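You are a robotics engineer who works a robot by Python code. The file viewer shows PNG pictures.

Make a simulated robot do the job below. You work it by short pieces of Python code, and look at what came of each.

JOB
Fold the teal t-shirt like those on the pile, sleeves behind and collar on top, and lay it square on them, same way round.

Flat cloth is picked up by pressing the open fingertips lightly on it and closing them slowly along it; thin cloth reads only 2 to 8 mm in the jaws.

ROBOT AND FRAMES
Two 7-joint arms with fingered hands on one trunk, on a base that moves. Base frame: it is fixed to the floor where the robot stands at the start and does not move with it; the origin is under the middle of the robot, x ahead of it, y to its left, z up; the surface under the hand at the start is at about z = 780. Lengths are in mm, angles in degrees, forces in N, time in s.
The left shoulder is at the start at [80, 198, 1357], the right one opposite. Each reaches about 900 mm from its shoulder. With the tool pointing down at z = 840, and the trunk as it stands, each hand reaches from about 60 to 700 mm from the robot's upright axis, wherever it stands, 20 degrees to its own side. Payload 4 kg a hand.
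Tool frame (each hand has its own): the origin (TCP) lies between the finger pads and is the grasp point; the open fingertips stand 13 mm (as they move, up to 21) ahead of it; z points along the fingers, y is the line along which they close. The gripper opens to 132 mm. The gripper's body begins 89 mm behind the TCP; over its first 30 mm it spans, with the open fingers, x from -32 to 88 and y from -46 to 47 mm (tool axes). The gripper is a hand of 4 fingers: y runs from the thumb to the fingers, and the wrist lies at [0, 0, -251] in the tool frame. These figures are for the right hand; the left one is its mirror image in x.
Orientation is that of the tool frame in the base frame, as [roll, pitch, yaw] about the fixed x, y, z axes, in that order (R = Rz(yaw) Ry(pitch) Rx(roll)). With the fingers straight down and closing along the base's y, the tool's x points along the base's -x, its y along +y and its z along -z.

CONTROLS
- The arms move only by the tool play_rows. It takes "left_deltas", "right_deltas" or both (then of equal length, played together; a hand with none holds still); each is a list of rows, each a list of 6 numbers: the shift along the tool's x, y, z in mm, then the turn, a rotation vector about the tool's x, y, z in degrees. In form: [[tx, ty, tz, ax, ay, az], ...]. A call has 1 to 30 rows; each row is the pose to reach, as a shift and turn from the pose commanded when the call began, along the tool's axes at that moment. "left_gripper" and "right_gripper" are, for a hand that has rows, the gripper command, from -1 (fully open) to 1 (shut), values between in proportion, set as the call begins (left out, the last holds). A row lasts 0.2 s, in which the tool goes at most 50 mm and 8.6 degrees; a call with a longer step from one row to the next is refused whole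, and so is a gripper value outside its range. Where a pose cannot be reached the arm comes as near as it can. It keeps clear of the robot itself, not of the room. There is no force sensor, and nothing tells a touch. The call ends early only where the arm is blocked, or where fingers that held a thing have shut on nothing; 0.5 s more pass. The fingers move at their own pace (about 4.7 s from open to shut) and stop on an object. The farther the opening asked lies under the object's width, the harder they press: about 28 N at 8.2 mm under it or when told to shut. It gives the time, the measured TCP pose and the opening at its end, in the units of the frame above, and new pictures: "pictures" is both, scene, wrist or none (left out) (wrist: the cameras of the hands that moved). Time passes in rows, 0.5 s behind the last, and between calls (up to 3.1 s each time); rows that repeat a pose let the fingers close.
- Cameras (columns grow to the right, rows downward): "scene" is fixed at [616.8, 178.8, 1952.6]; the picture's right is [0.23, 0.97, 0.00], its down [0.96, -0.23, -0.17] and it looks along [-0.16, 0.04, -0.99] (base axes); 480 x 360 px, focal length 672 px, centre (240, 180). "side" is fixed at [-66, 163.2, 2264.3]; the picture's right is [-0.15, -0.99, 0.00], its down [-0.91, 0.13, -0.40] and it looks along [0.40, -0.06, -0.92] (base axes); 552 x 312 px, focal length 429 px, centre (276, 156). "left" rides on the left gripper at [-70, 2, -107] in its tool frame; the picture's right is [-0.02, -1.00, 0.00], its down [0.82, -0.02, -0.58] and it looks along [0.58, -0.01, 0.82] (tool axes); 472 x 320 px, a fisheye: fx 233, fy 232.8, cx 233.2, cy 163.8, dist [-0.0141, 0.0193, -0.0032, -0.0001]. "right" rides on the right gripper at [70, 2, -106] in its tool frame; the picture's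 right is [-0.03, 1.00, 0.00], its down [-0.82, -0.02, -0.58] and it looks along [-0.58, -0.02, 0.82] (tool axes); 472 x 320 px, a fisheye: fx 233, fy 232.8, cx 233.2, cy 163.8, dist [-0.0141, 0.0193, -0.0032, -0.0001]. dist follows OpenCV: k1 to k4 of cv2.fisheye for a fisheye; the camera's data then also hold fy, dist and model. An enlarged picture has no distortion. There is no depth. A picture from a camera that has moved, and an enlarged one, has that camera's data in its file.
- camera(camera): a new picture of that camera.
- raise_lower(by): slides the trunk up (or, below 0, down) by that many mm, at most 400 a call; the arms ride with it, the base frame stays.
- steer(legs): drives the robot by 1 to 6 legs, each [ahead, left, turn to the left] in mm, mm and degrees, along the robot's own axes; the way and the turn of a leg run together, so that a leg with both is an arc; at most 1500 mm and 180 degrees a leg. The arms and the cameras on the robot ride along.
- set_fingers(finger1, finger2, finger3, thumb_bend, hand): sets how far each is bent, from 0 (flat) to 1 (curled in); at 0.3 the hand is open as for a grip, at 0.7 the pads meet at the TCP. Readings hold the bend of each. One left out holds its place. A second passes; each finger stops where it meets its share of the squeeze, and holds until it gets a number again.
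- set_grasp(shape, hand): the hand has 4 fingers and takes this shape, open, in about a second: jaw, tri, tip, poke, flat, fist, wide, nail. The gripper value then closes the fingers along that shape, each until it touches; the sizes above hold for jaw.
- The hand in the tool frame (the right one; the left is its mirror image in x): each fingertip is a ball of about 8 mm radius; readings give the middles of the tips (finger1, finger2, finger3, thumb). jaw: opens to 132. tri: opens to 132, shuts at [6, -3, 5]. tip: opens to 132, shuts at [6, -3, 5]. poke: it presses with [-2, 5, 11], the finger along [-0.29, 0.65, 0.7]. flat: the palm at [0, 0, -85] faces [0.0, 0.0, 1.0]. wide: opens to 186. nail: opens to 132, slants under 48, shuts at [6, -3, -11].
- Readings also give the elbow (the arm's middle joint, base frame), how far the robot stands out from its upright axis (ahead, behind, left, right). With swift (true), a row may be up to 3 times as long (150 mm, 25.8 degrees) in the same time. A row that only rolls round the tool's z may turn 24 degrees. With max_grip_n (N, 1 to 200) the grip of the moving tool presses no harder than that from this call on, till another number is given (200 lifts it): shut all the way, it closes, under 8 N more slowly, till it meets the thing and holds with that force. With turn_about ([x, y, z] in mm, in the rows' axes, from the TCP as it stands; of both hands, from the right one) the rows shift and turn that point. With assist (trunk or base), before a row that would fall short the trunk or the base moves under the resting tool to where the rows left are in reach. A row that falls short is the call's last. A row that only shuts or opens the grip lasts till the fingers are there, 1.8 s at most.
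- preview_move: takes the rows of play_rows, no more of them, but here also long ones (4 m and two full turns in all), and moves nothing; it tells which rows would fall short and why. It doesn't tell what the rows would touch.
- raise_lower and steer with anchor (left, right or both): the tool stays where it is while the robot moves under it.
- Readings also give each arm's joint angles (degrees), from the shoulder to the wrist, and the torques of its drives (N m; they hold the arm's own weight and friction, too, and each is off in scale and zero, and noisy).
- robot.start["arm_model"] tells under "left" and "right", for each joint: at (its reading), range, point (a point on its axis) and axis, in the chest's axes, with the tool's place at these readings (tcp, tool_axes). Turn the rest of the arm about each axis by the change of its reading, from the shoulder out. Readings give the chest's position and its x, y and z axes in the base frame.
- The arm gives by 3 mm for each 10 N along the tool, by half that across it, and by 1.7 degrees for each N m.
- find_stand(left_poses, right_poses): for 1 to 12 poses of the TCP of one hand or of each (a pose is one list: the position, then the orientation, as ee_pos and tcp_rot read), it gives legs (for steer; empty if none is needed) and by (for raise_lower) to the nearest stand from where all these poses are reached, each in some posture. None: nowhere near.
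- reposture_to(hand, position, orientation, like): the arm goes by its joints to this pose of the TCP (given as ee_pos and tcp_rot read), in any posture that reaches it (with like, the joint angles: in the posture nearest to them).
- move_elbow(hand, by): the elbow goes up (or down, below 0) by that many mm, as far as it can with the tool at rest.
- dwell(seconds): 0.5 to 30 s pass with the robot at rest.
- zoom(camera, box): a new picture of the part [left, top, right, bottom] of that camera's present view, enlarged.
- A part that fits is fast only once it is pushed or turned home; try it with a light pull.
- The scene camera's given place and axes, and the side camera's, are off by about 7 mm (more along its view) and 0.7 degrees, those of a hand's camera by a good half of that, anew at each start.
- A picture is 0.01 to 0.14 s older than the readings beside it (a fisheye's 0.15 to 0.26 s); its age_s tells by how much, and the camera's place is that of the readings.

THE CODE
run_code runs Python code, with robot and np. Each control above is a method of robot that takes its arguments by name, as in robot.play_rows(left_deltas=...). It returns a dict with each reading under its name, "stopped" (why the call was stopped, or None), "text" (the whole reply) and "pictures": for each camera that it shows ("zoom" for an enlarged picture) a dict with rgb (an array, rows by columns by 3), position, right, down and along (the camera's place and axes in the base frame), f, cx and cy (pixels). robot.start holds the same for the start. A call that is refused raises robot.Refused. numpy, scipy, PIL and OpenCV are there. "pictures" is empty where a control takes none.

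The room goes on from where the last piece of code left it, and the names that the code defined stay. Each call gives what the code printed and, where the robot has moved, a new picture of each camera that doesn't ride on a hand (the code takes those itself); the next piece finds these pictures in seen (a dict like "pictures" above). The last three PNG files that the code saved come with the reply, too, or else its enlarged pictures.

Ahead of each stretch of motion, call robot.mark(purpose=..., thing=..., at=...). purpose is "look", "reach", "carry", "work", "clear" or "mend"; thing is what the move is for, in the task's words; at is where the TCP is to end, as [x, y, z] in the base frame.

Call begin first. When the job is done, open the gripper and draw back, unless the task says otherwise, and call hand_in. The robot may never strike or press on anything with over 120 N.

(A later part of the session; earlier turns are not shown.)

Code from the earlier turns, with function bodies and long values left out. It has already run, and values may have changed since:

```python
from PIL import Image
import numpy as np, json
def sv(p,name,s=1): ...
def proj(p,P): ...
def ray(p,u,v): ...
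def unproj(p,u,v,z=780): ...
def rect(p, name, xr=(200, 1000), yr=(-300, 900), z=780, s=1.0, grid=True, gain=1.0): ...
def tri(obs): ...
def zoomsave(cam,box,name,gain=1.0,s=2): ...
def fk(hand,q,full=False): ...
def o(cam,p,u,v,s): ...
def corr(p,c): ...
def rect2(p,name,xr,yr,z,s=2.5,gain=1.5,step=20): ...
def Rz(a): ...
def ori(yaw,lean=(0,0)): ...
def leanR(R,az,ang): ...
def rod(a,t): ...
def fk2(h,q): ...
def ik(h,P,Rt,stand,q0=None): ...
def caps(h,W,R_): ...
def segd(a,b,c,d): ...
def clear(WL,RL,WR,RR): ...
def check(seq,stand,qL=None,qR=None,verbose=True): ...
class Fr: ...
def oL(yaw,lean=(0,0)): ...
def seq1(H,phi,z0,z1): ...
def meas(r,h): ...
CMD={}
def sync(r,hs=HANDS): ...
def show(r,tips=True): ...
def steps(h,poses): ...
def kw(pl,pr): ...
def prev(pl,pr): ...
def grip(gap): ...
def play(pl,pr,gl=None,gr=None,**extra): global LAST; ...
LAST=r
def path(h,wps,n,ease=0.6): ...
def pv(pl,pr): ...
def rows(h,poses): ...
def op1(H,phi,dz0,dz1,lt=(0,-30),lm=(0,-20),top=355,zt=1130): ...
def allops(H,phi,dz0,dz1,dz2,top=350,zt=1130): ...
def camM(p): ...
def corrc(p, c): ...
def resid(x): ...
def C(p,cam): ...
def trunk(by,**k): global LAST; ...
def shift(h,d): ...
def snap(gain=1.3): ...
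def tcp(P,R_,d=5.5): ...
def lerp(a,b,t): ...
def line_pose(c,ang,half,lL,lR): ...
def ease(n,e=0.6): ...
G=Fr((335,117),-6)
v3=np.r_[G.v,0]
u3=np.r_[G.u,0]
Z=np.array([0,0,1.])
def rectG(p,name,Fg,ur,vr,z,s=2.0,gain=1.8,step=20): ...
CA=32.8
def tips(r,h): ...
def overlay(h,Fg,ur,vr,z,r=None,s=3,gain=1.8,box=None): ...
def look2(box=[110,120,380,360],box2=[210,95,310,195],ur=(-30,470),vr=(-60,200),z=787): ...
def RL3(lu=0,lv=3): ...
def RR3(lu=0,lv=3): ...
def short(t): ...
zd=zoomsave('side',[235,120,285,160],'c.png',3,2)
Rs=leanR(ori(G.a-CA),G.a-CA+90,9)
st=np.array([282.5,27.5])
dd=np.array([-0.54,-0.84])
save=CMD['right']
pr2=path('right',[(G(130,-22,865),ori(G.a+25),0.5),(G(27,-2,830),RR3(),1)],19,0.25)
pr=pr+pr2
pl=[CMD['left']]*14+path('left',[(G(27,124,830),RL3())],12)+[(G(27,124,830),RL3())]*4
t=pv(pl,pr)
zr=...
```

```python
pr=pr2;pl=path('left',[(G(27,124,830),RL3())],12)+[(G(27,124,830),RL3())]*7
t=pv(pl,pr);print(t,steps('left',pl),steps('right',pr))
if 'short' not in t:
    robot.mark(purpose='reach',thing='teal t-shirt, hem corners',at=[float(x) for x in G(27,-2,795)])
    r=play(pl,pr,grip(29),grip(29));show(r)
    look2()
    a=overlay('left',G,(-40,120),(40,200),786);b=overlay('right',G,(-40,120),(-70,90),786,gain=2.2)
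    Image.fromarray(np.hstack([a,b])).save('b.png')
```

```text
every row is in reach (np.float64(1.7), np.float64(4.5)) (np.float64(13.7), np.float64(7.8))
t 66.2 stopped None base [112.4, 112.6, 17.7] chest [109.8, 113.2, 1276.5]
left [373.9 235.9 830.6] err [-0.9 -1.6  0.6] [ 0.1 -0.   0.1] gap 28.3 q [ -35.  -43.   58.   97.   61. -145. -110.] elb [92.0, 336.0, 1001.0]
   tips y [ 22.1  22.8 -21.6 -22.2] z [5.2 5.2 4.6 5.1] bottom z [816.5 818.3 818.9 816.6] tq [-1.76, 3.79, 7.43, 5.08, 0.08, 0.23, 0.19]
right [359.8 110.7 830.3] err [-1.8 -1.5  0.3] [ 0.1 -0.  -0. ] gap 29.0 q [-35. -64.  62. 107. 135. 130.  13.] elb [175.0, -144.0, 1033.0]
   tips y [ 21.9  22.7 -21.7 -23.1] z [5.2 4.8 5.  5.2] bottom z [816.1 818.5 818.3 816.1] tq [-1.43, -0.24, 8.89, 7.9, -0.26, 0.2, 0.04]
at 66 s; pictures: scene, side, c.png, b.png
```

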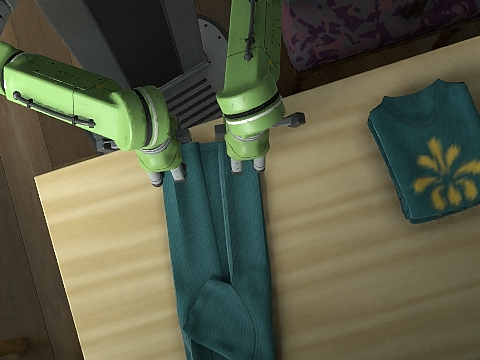

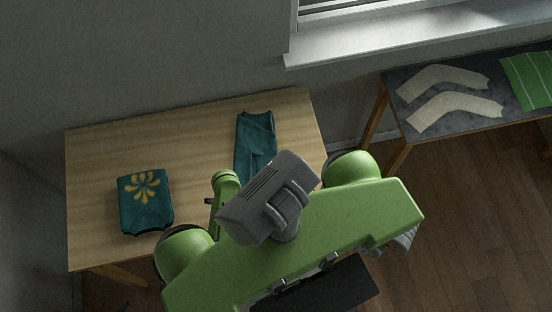

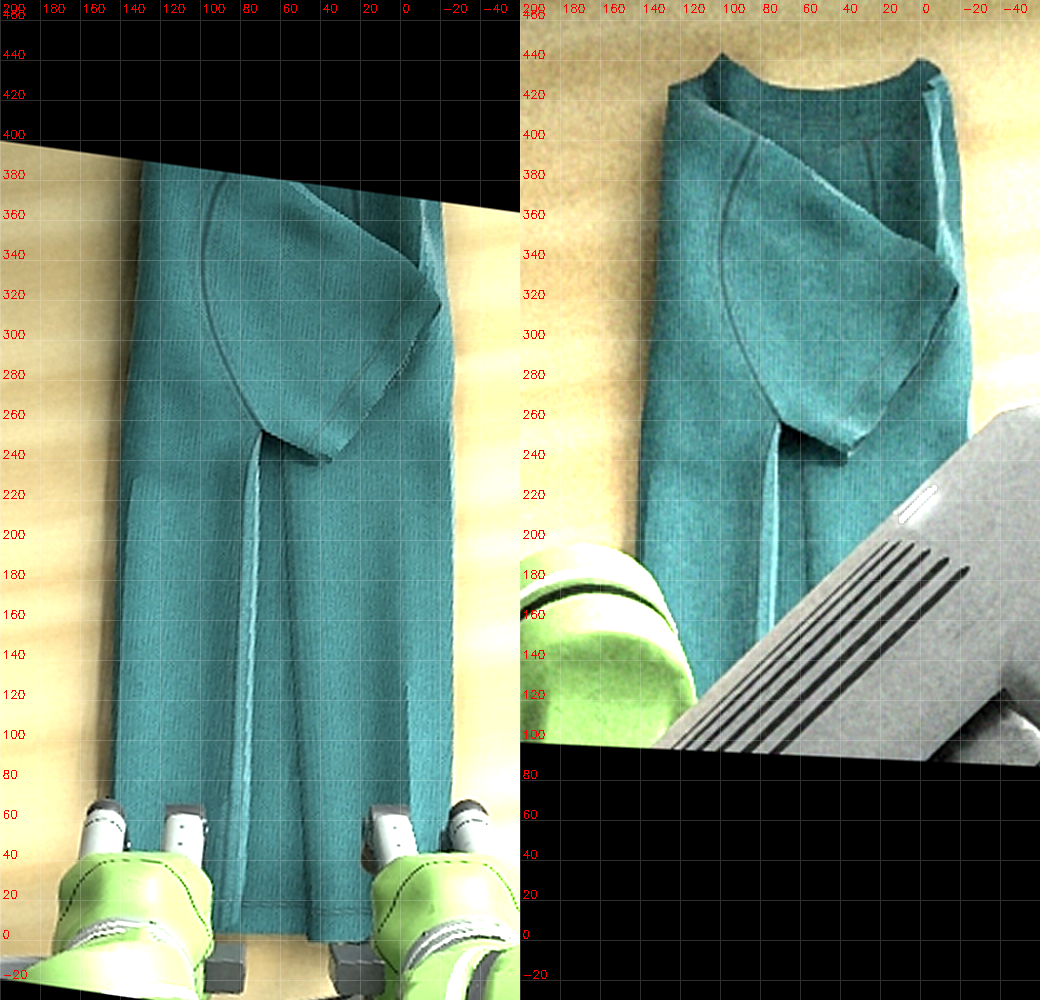

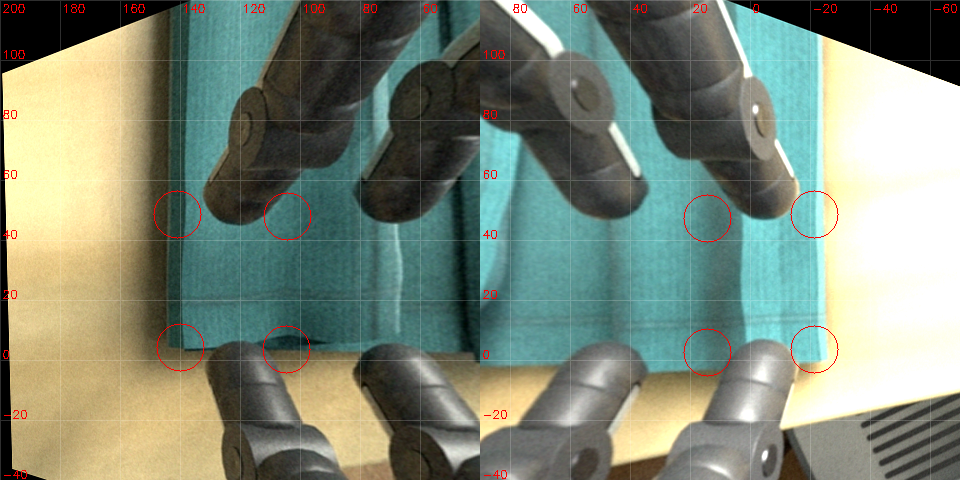

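```python
fr=[0.3,0.62,0.86,0.96,1.0]
dl=u3*2-v3*2;dr=v3*4+u3*0
zl_=793.3-CMD['left'][0][2];zr_=793.5-CMD['right'][0][2]
pl=[shift('left',dl*min(1,f*1.4)+Z*zl_*f) for f in fr];pr=[shift('right',dr*min(1,f*1.4)+Z*zr_*f) for f in fr]
t=pv(pl,pr);print(t)
r=play(pl,pr);show(r)
fr=[0.15,0.38,0.6,0.82,1,1,1,1]
r=play([shift('left',u3*12*f) for f in fr],[shift('right',u3*12*f) for f in fr],1,1);show(r)
zoomsave('left',[160,60,310,210],'a.png',2,2.2);zoomsave('right',[160,50,320,210],'b.png',2.2,2.2);look2()
```

```text
every row is in reach
t 67.6 stopped None base [112.4, 112.6, 17.7] chest [108.5, 113.0, 1274.8]
left [375.7 233.5 798.1] err [-0.9 -1.8  4.8] [ 0.3 -0.2  0.2] gap 29.7 q [ -36.  -41.   53.   95.   54. -136. -116.] elb [89.0, 338.0, 992.0]
   tips y [ 22.1  22.8 -21.6 -22.2] z [5.2 5.2 4.6 5.1] bottom z [784.  785.7 786.4 784.2] tq [-2.07, 0.72, 4.76, 2.01, 0.39, 0.41, 0.25]
right [360.3 114.8 797.4] err [-1.8 -1.4  3.9] [ 0.2 -0.  -0.2] gap 29.7 q [-35. -58.  55. 106. 138. 124.  16.] elb [176.0, -143.0, 1016.0]
   tips y [ 21.9  22.2 -21.7 -21.4] z [5.2 5.1 5.  4.5] bottom z [783.2 785.3 785.4 783.9] tq [-2.22, -2.18, 5.91, 5.37, -0.27, 0.07, 0.02]
t 69.7 stopped None base [112.4, 112.6, 17.7] chest [108.7, 113.1, 1270.8]
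left [388.2 232.  798.2] err [-0.3 -2.   4.9] [ 0.2 -0.3  0.1] gap 0.0 q [ -35.  -40.   56.   91.   54. -136. -117.] elb [101.0, 334.0, 991.0]
   tips y [10.7  9.1 -6.1 -6.1] z [4.9 6.2 6.  4.4] bottom z [784.4 784.8 785.1 784.9] tq [-1.39, 1.64, 4.95, 1.78, 0.18, 0.22, 0.21]
right [372.4 114.  797.6] err [-1.6 -0.9  4.1] [ 0.3 -0.1 -0.2] gap 0.0 q [-32. -56.  53. 107. 137. 127.  12.] elb [176.0, -134.0, 1007.0]
   tips y [10.9  9.8 -6.5 -6. ] z [4.8 4.8 5.1 4.4] bottom z [783.7 785.9 785.6 784.2] tq [-2.21, -1.39, 5.05, 5.02, -0.25, 0.07, 0.16]
at 70 s; pictures: scene, side, a.png, b.png, c.png
```

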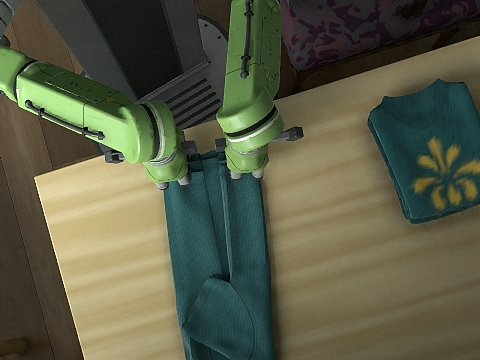

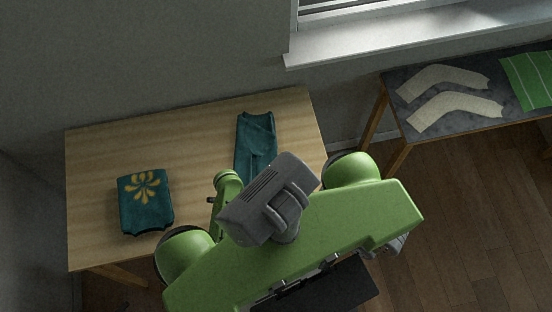

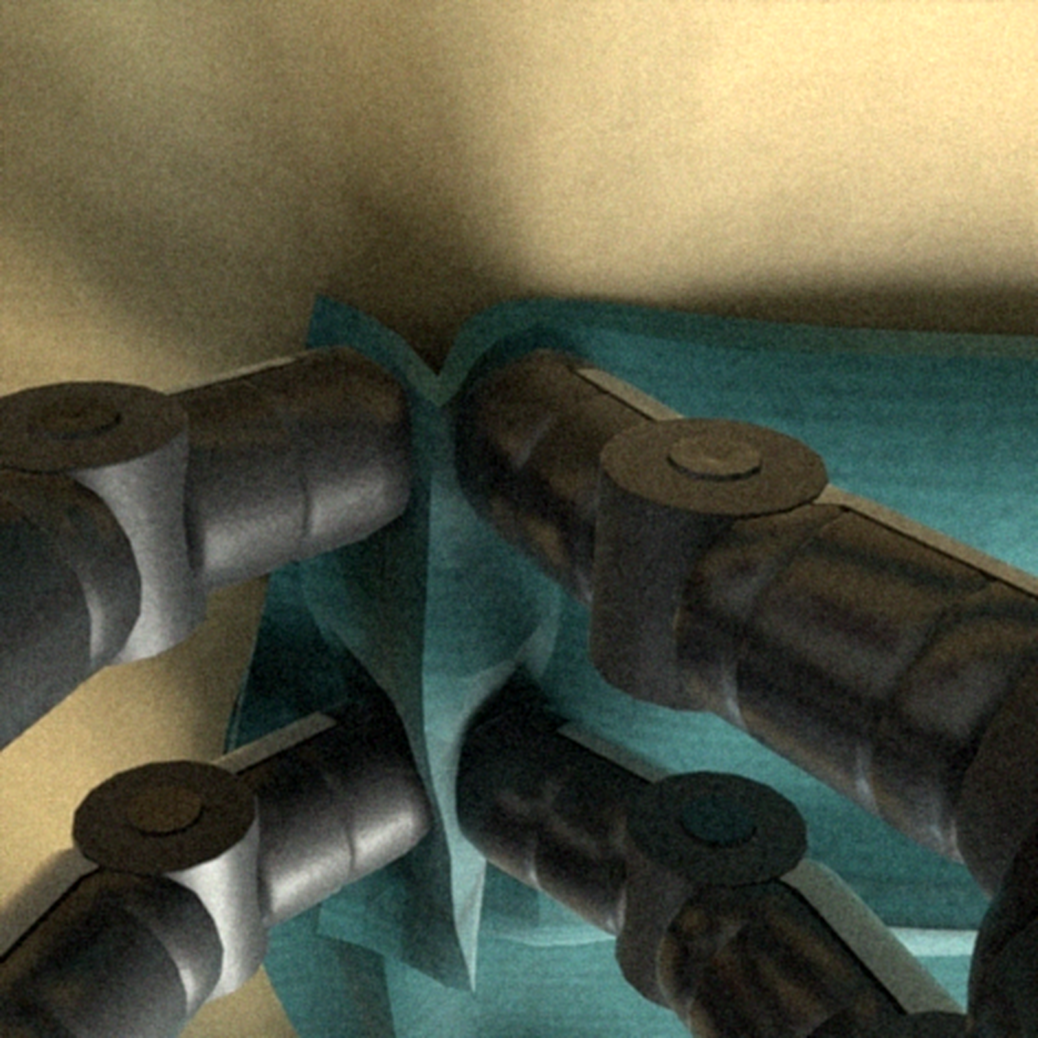

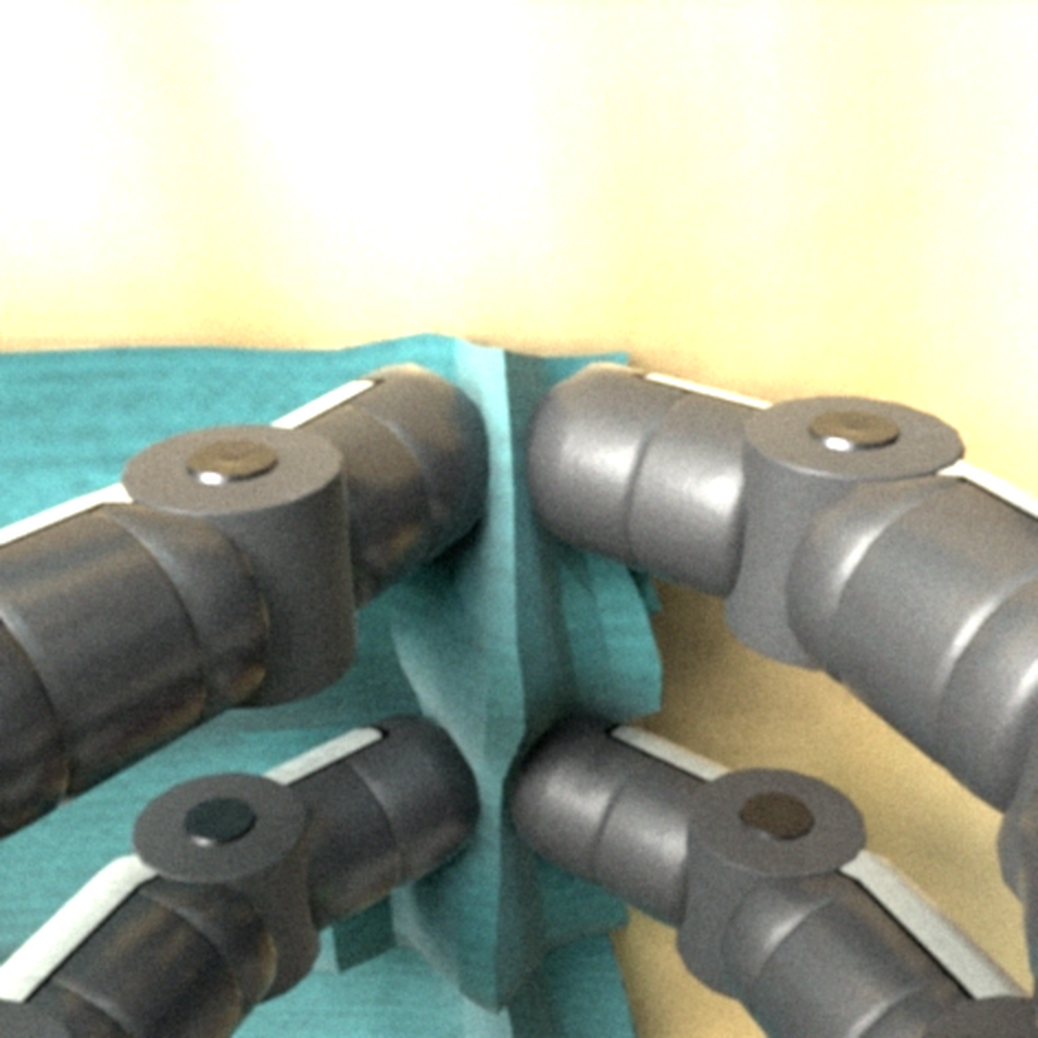

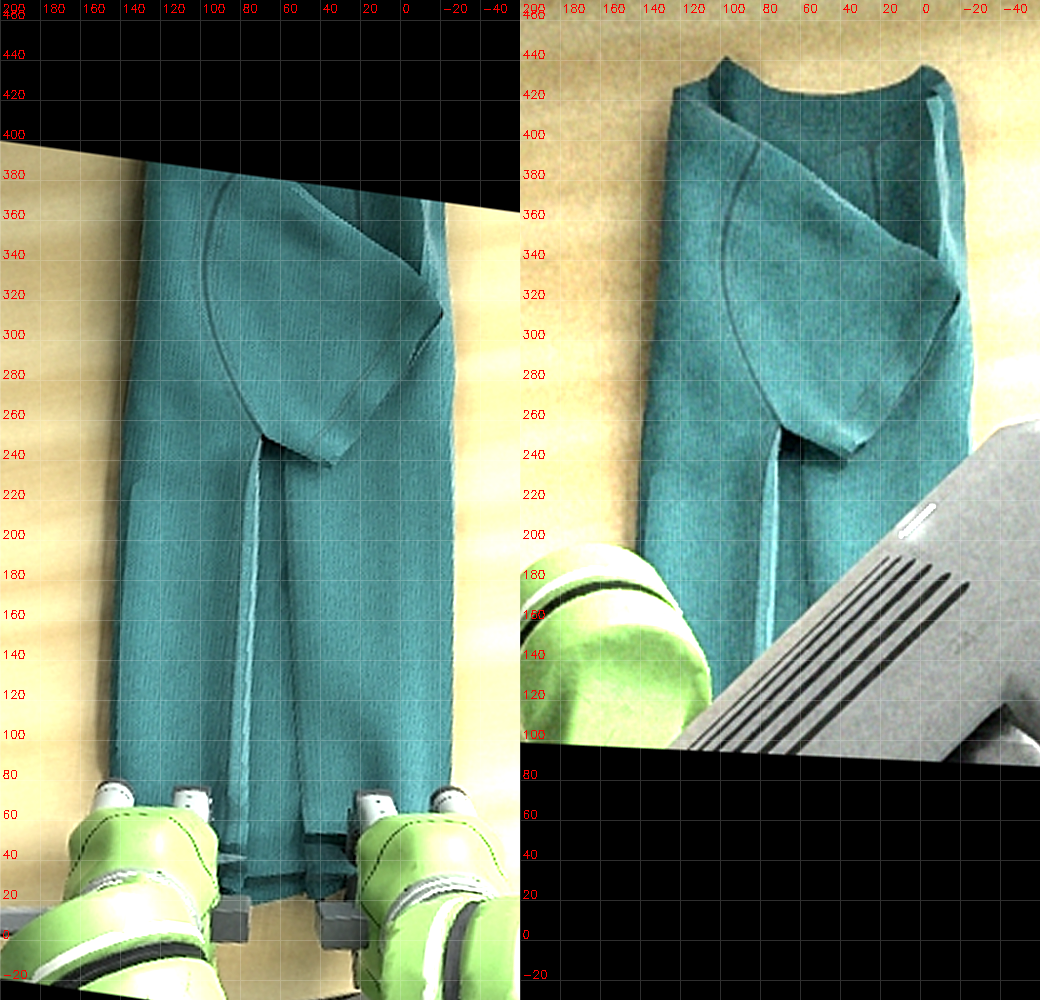

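```python
aL=G.inv(CMD['left'][0]);aR=G.inv(CMD['right'][0]);print(aL,aR)
pl=[];pr=[]
for s in ease(24,0.5):
    th=np.pi*s;k=(1-np.cos(th))/2
    z=lerp(793.5,817,k)+128*max(np.sin(th),0)**0.9
    pl.append((G(lerp(aL[0],381,k),aL[1]-5*k,z),RL3()));pr.append((G(lerp(aR[0],383,k),aR[1]-5*k,z),RR3()))
t=pv(pl,pr);print(t,steps('left',pl),steps('right',pr))
if 'short' not in t:
    robot.mark(purpose='work',thing='teal t-shirt: fold in half, hem to the collar',at=[float(x) for x in pl[-1][0]])
    r=play(pl,pr);show(r,False);W=snap(1.9);look2()
```

```text
[ 41. 122.] [39.  2.]
every row is in reach (np.float64(28.6), np.float64(0.0)) (np.float64(29.0), np.float64(0.0))
t 75.2 stopped None base [112.4, 112.6, 17.7] chest [113.4, 113.3, 1271.1]
left [727.8 191.8 817.3] err [ 1.7 -1.7  0.3] [0.1 0.1 0.1] gap 0.0 q [ -29.   65.   -1.   16.   32.  -95. -146.] elb [438.0, 263.0, 1159.0]
right [715.   71.6 817.3] err [-0.6 -2.4  0.3] [ 0.1 -0.1 -0.2] gap 0.0 q [  5.   2.  57.  41. 140. 123. -23.] elb [411.0, -12.0, 1050.0]
at 75 s; pictures: scene, side, a.png, b.png, c.png
```

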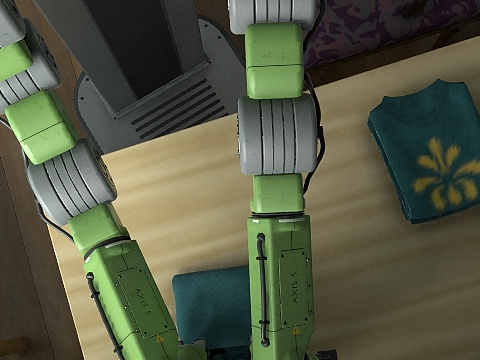

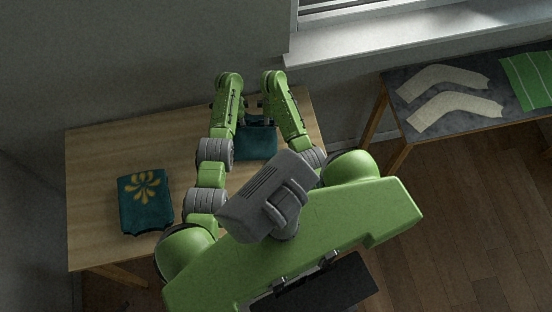

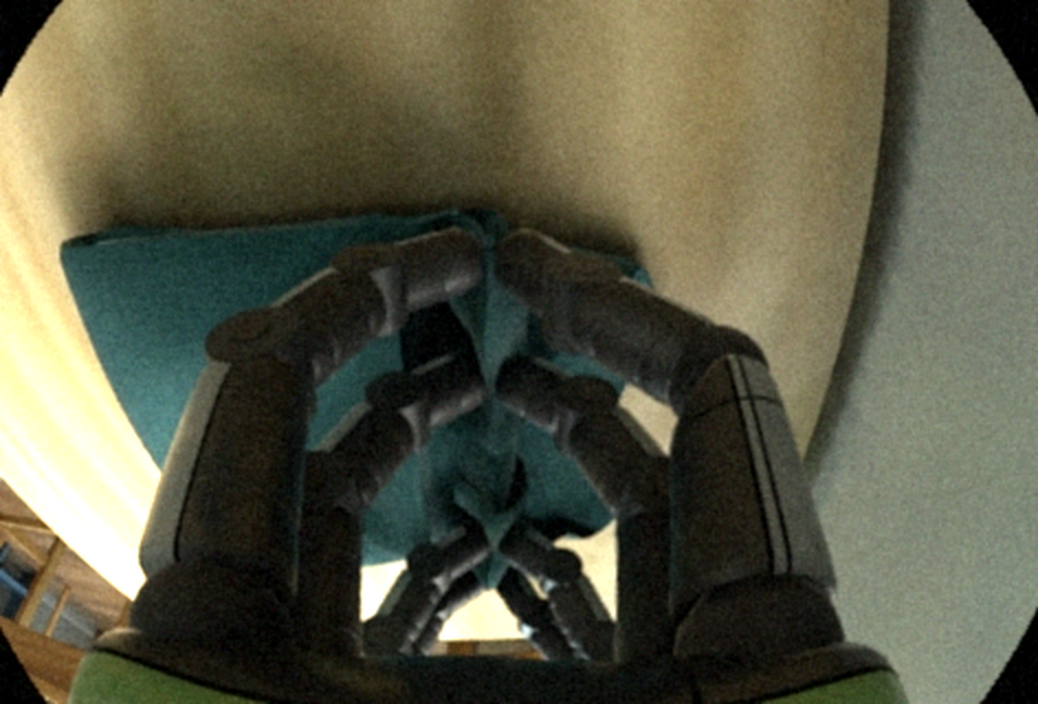

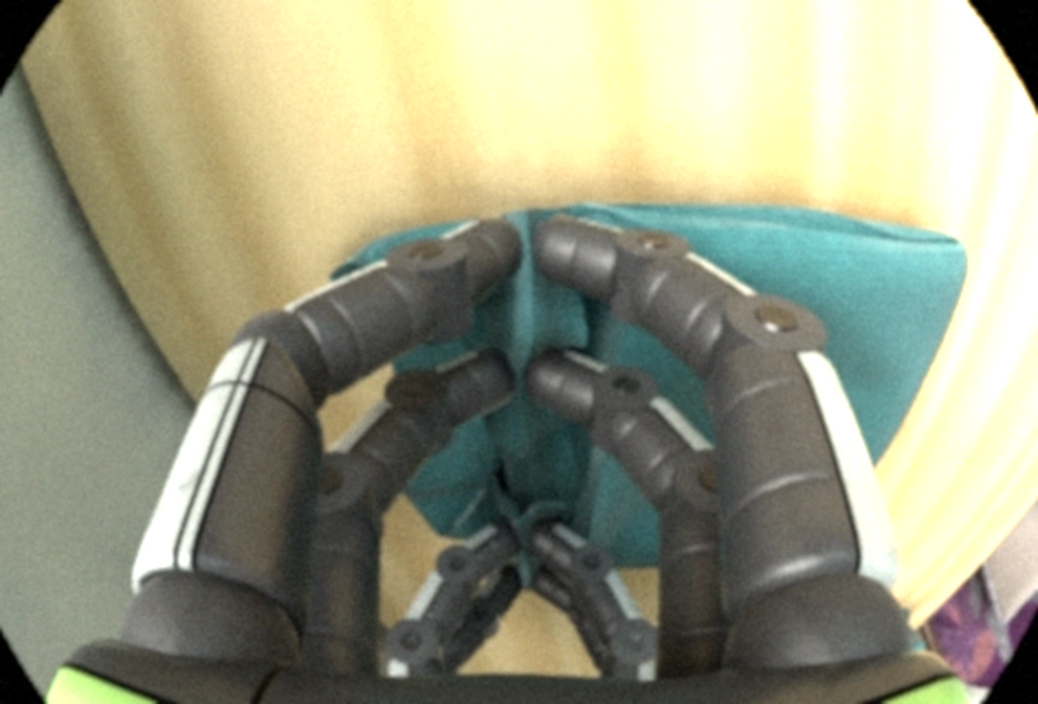

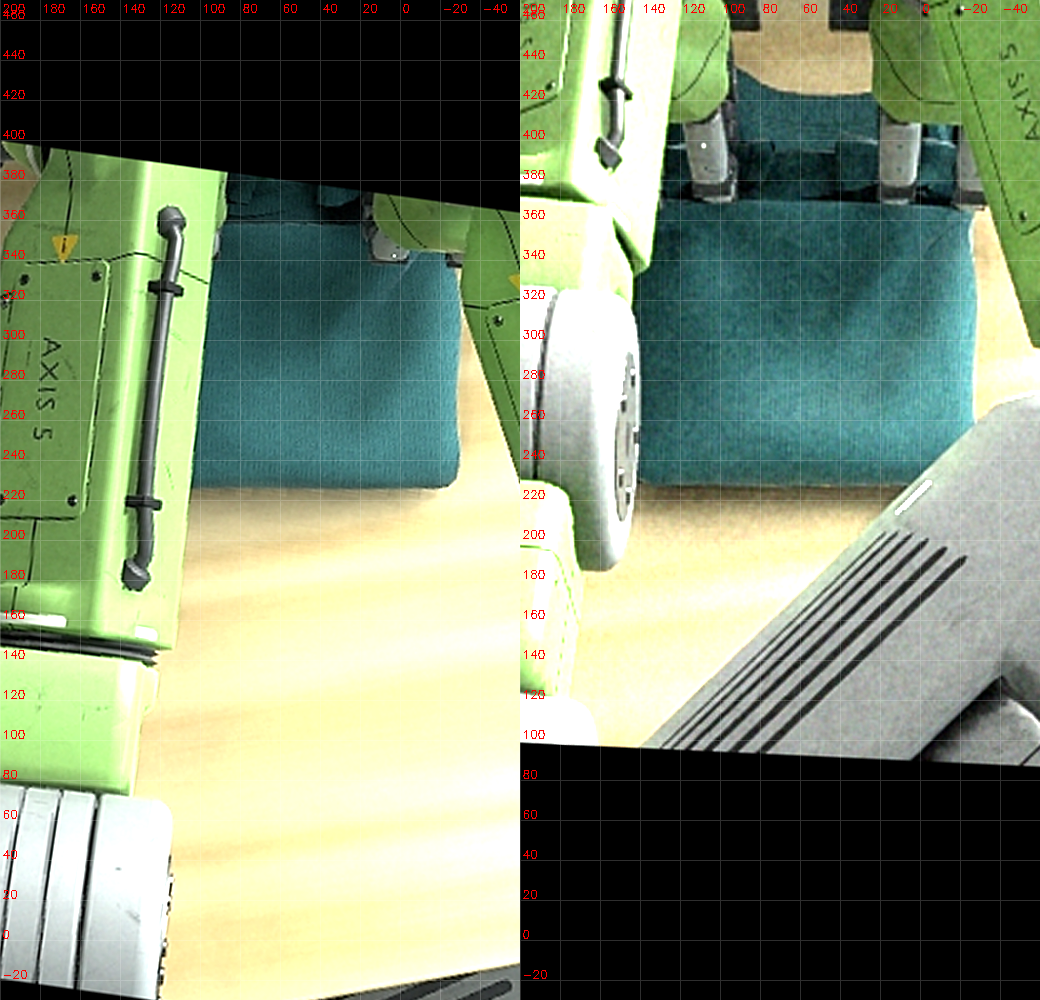

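```python
robot.mark(purpose='clear',thing='teal t-shirt, hem',at=[float(x) for x in CMD['left'][0]])
r=play([CMD['left']]*9,[CMD['right']]*9,grip(58),grip(58));show(r,True);W=snap(1.9);look2()
```

```text
t 78.0 stopped None base [112.4, 112.6, 17.7] chest [113.7, 113.3, 1271.1]
left [727.9 191.8 816.9] err [ 1.8 -1.7 -0.1] [0.2 0.1 0.1] gap 58.1 q [ -29.   65.   -1.   16.   32.  -95. -146.] elb [438.0, 263.0, 1159.0]
   tips y [ 37.4  37.  -37.1 -36.8] z [5.2 5.  6.4 4.6] bottom z [802.9 804.9 803.3 803.3] tq [-1.42, 26.99, 9.87, 4.6, 0.11, 0.2, 0.2]
right [715.2  71.6 817. ] err [-0.4 -2.4 -0. ] [ 0.1 -0.1 -0.1] gap 58.4 q [  5.   2.  57.  41. 140. 123. -23.] elb [411.0, -12.0, 1049.0]
   tips y [ 36.7  36.7 -36.9 -36.9] z [5.1 5.8 5.4 4.6] bottom z [802.8 804.2 804.7 803.5] tq [-1.99, 12.25, 14.52, 7.9, -0.2, 0.23, 0.07]
at 79 s; pictures: scene, side, a.png, b.png, c.png
```

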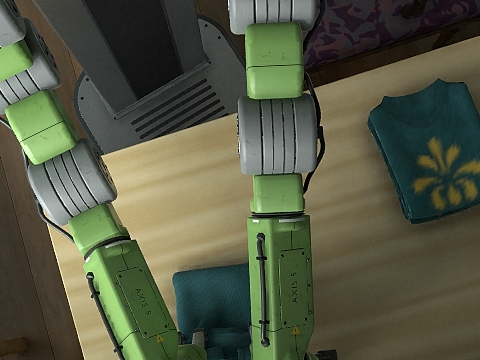

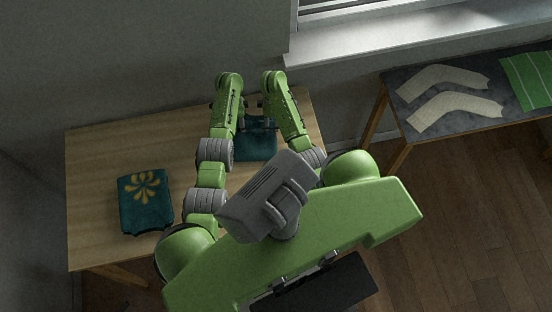

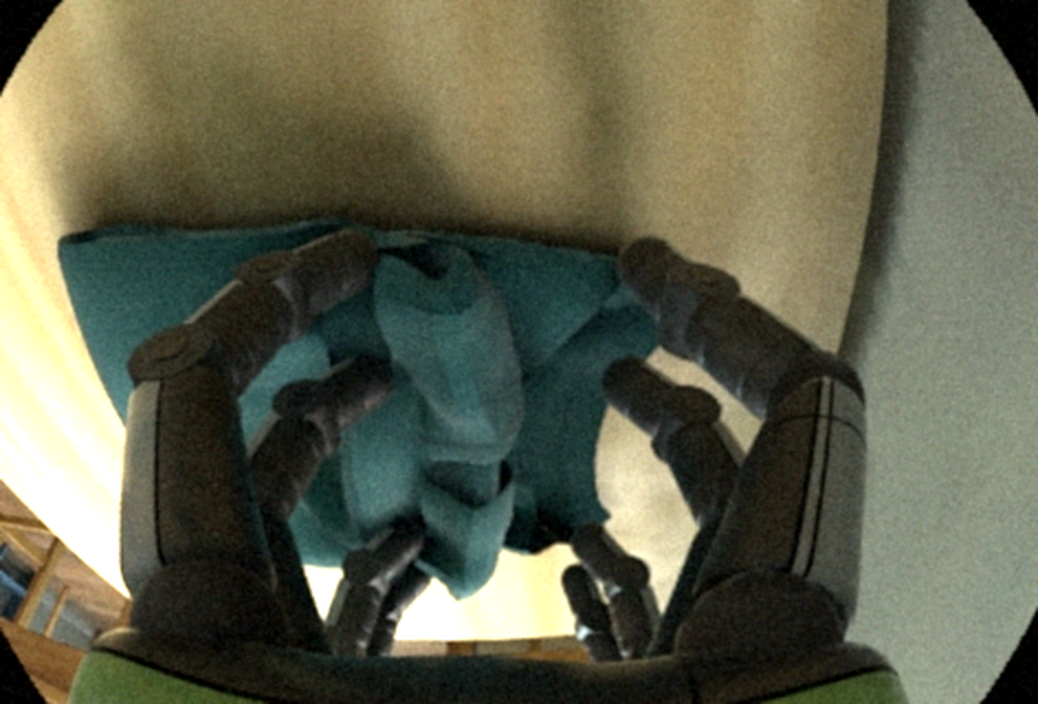

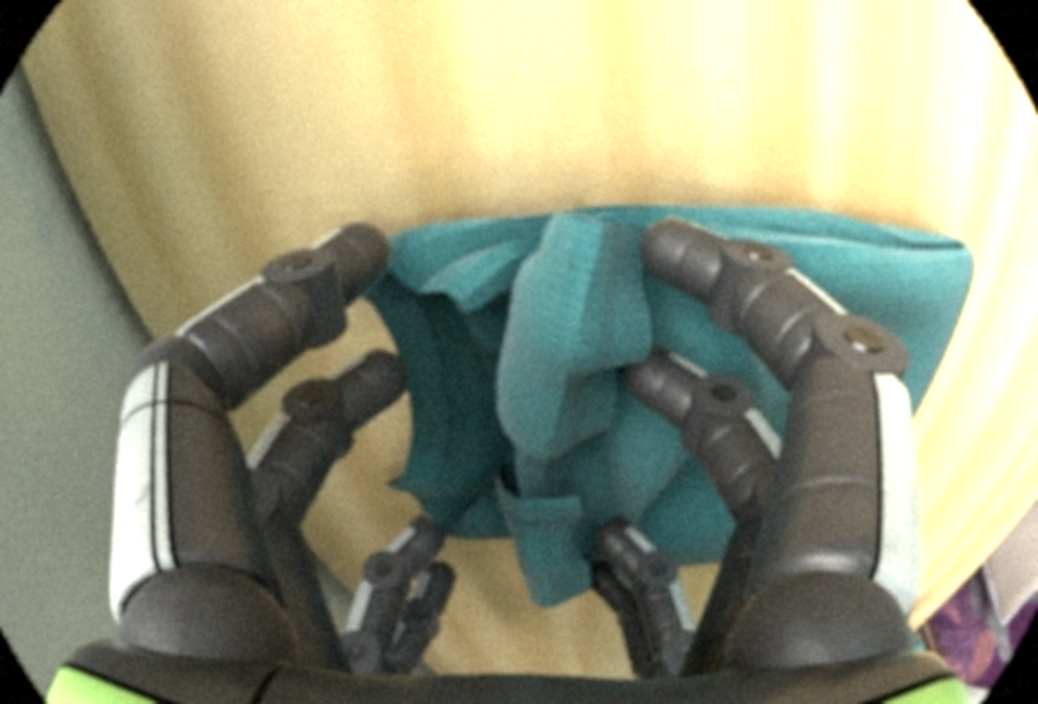

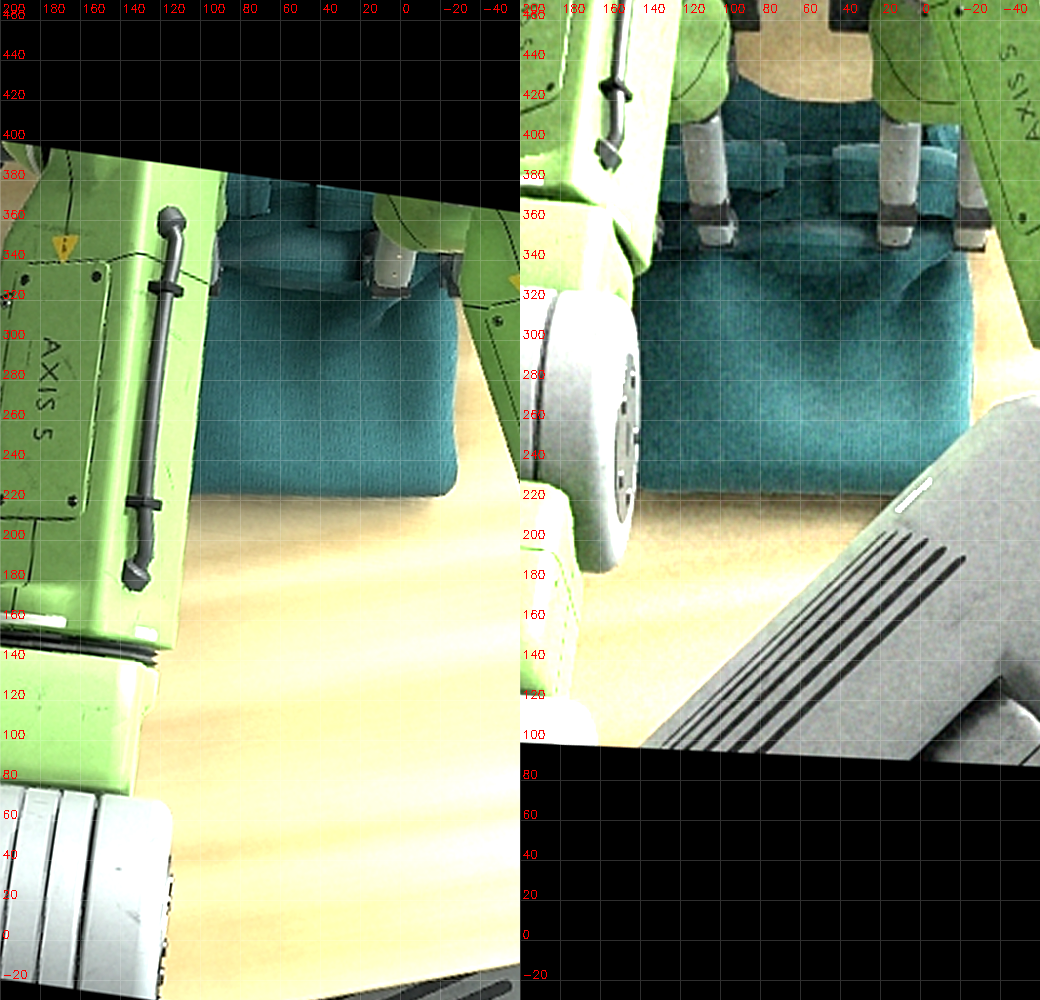

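```python
zl=zoomsave('left',[130,90,310,290],'a.png',2.8,2.2);zr=zoomsave('right',[160,80,340,290],'b.png',2.2,2.2)
zd=zoomsave('side',[230,108,285,150],'c.png',3.5,2)
```

```text
at 81 s; pictures: a.png, b.png, c.png
```

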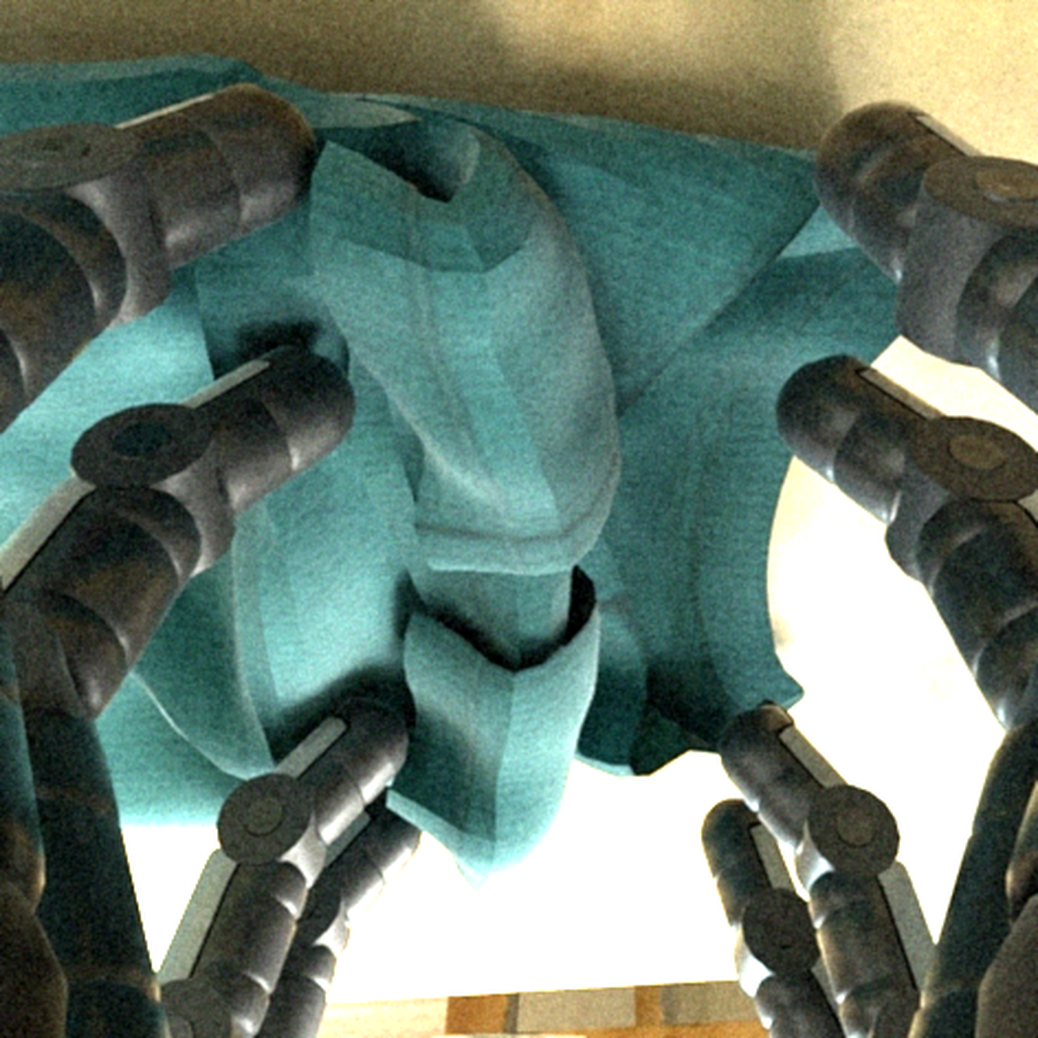

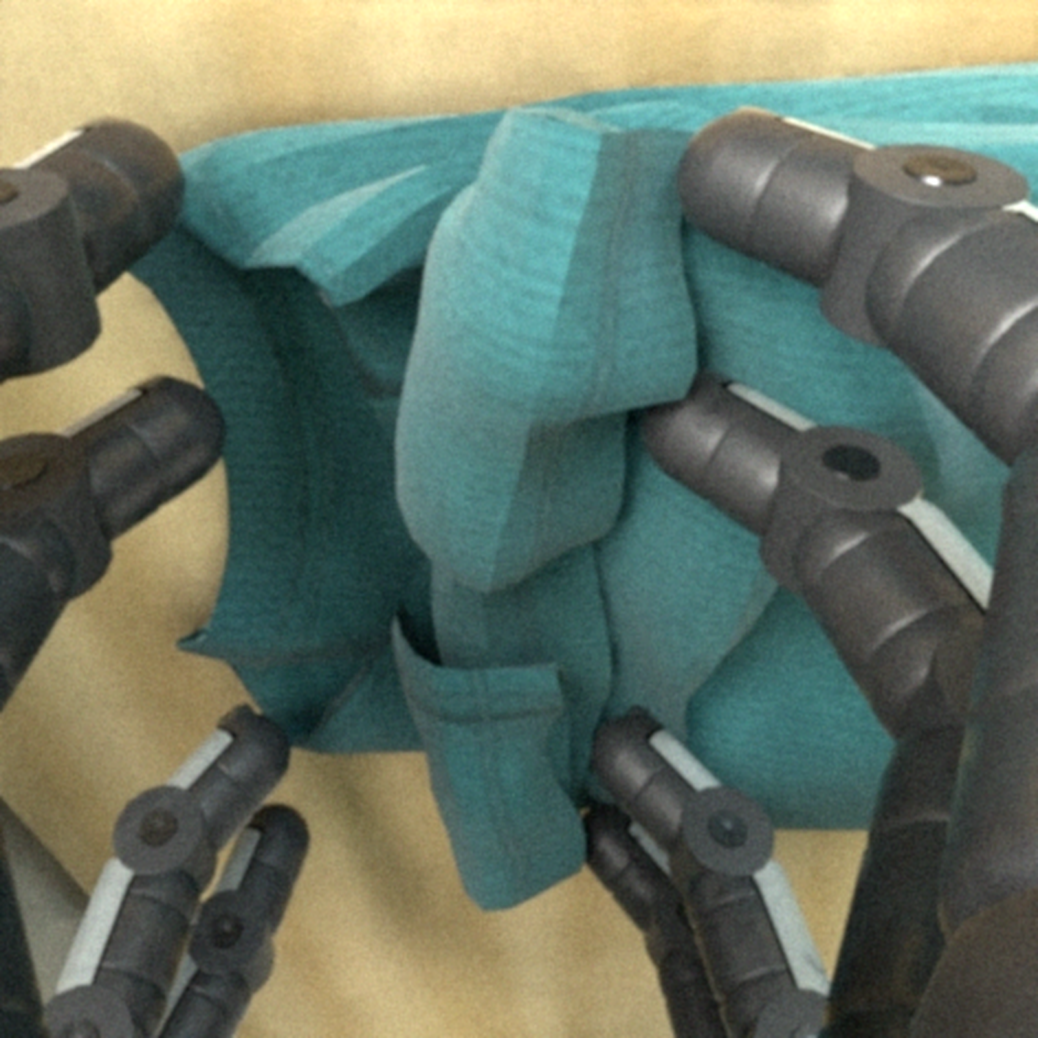

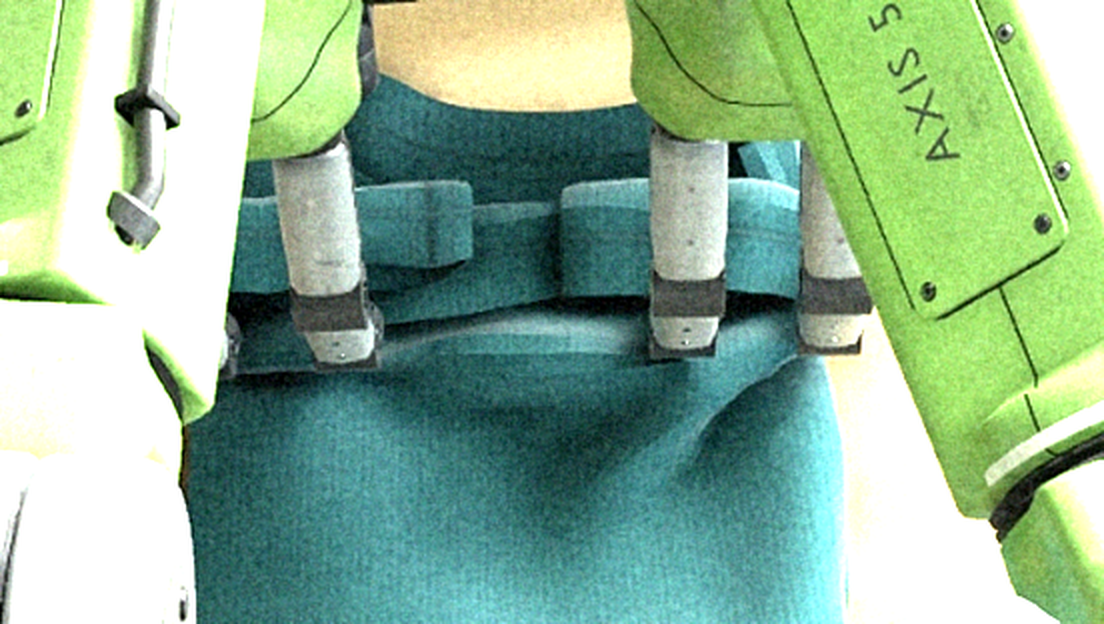

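```python
def by_trailing(h,uv,z,R_,gap=58):
    # place the middle of the near (-u side) fingertip pair
    sg=-np.sign(R_[:,1]@u3)
    off=R_@np.array([0,sg*(gap/2+8),5.2])
    return (G(uv[0],uv[1],z)-off,R_)
aL=G.inv(CMD['left'][0]);aR=G.inv(CMD['right'][0])
st=[(349,811.5,1),(357,811,3),(366,812,5),(375,813,7),(384,813,9),(393,811,11),(402,808,13),(411,805.5,15),(420,804,17),(429,804,18),(436,808,19),(439,822,19),(436,842,18)]
pl=[by_trailing('left',(u-1,aL[1]-1),z,RL3(-l)) for u,z,l in st];pr=[by_trailing('right',(u,aR[1]+2*min(1,l/8)),z,RR3(-l)) for u,z,l in st]
t=pv(pl,pr);print(t,steps('left',pl),steps('right',pr))
if 'short' not in t:
    robot.mark(purpose='work',thing='teal t-shirt: smooth the hem flat',at=[float(x) for x in pl[-1][0]])
    r=play(pl,pr);show(r,False);W=snap(1.9);look2()
```

```text
left hand would fall short: row 10, 11, 12 (row 10: the arm is stretched; short by 7.0 mm and 1.0 degrees; another posture of the arm reaches the last pose; with assist the robot looks for a place from which the rows are in reach) (np.float64(19.6), np.float64(2.0)) (np.float64(19.6), np.float64(2.0))
at 81 s; pictures: scene, side
```

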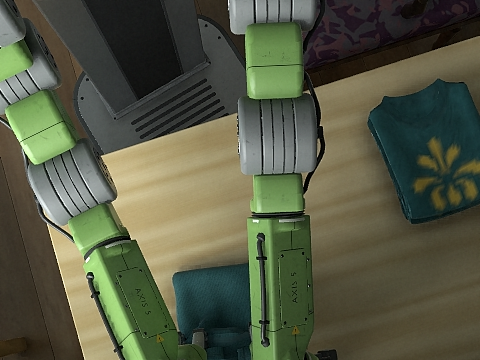

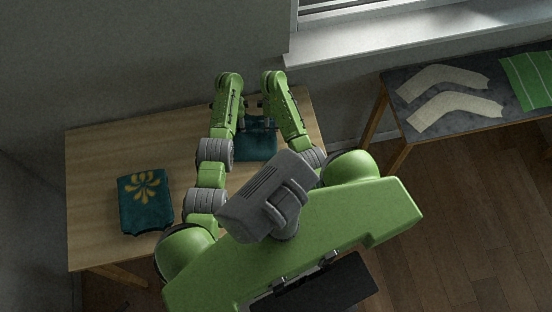

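```python
pl=[by_trailing('left',(u-1,aL[1]-1),z,RL3(-l*1.22)) for u,z,l in st];pr=[by_trailing('right',(u,aR[1]+2*min(1,l/8)),z,RR3(-l*0.7)) for u,z,l in st]
t=pv(pl,pr);print(t,steps('left',pl),steps('right',pr))
if 'short' not in t:
    robot.mark(purpose='work',thing='teal t-shirt: smooth the hem flat',at=[float(x) for x in pl[-1][0]])
    r=play(pl,pr);show(r,False);W=snap(1.9);look2()
```

```text
every row is in reach (np.float64(19.5), np.float64(2.4)) (np.float64(19.8), np.float64(1.4))
t 83.8 stopped None base [112.4, 112.6, 17.7] chest [113.3, 113.4, 1270.8]
left [812.  181.5 860.5] err [ 0.  -2.3 -0.2] [ 0.2 -0.1  0.2] gap 58.1 q [ -30.   53.    6.   34.   25.  -84. -151.] elb [416.0, 266.0, 1114.0]
right [802.6  64.4 855.1] err [-0.7 -2.1 -0. ] [ 0.3 -0.  -0.1] gap 58.1 q [  6.  13.  50.  41. 143. 111. -18.] elb [445.0, -8.0, 1063.0]
at 84 s; pictures: scene, side, a.png, b.png, c.png
```

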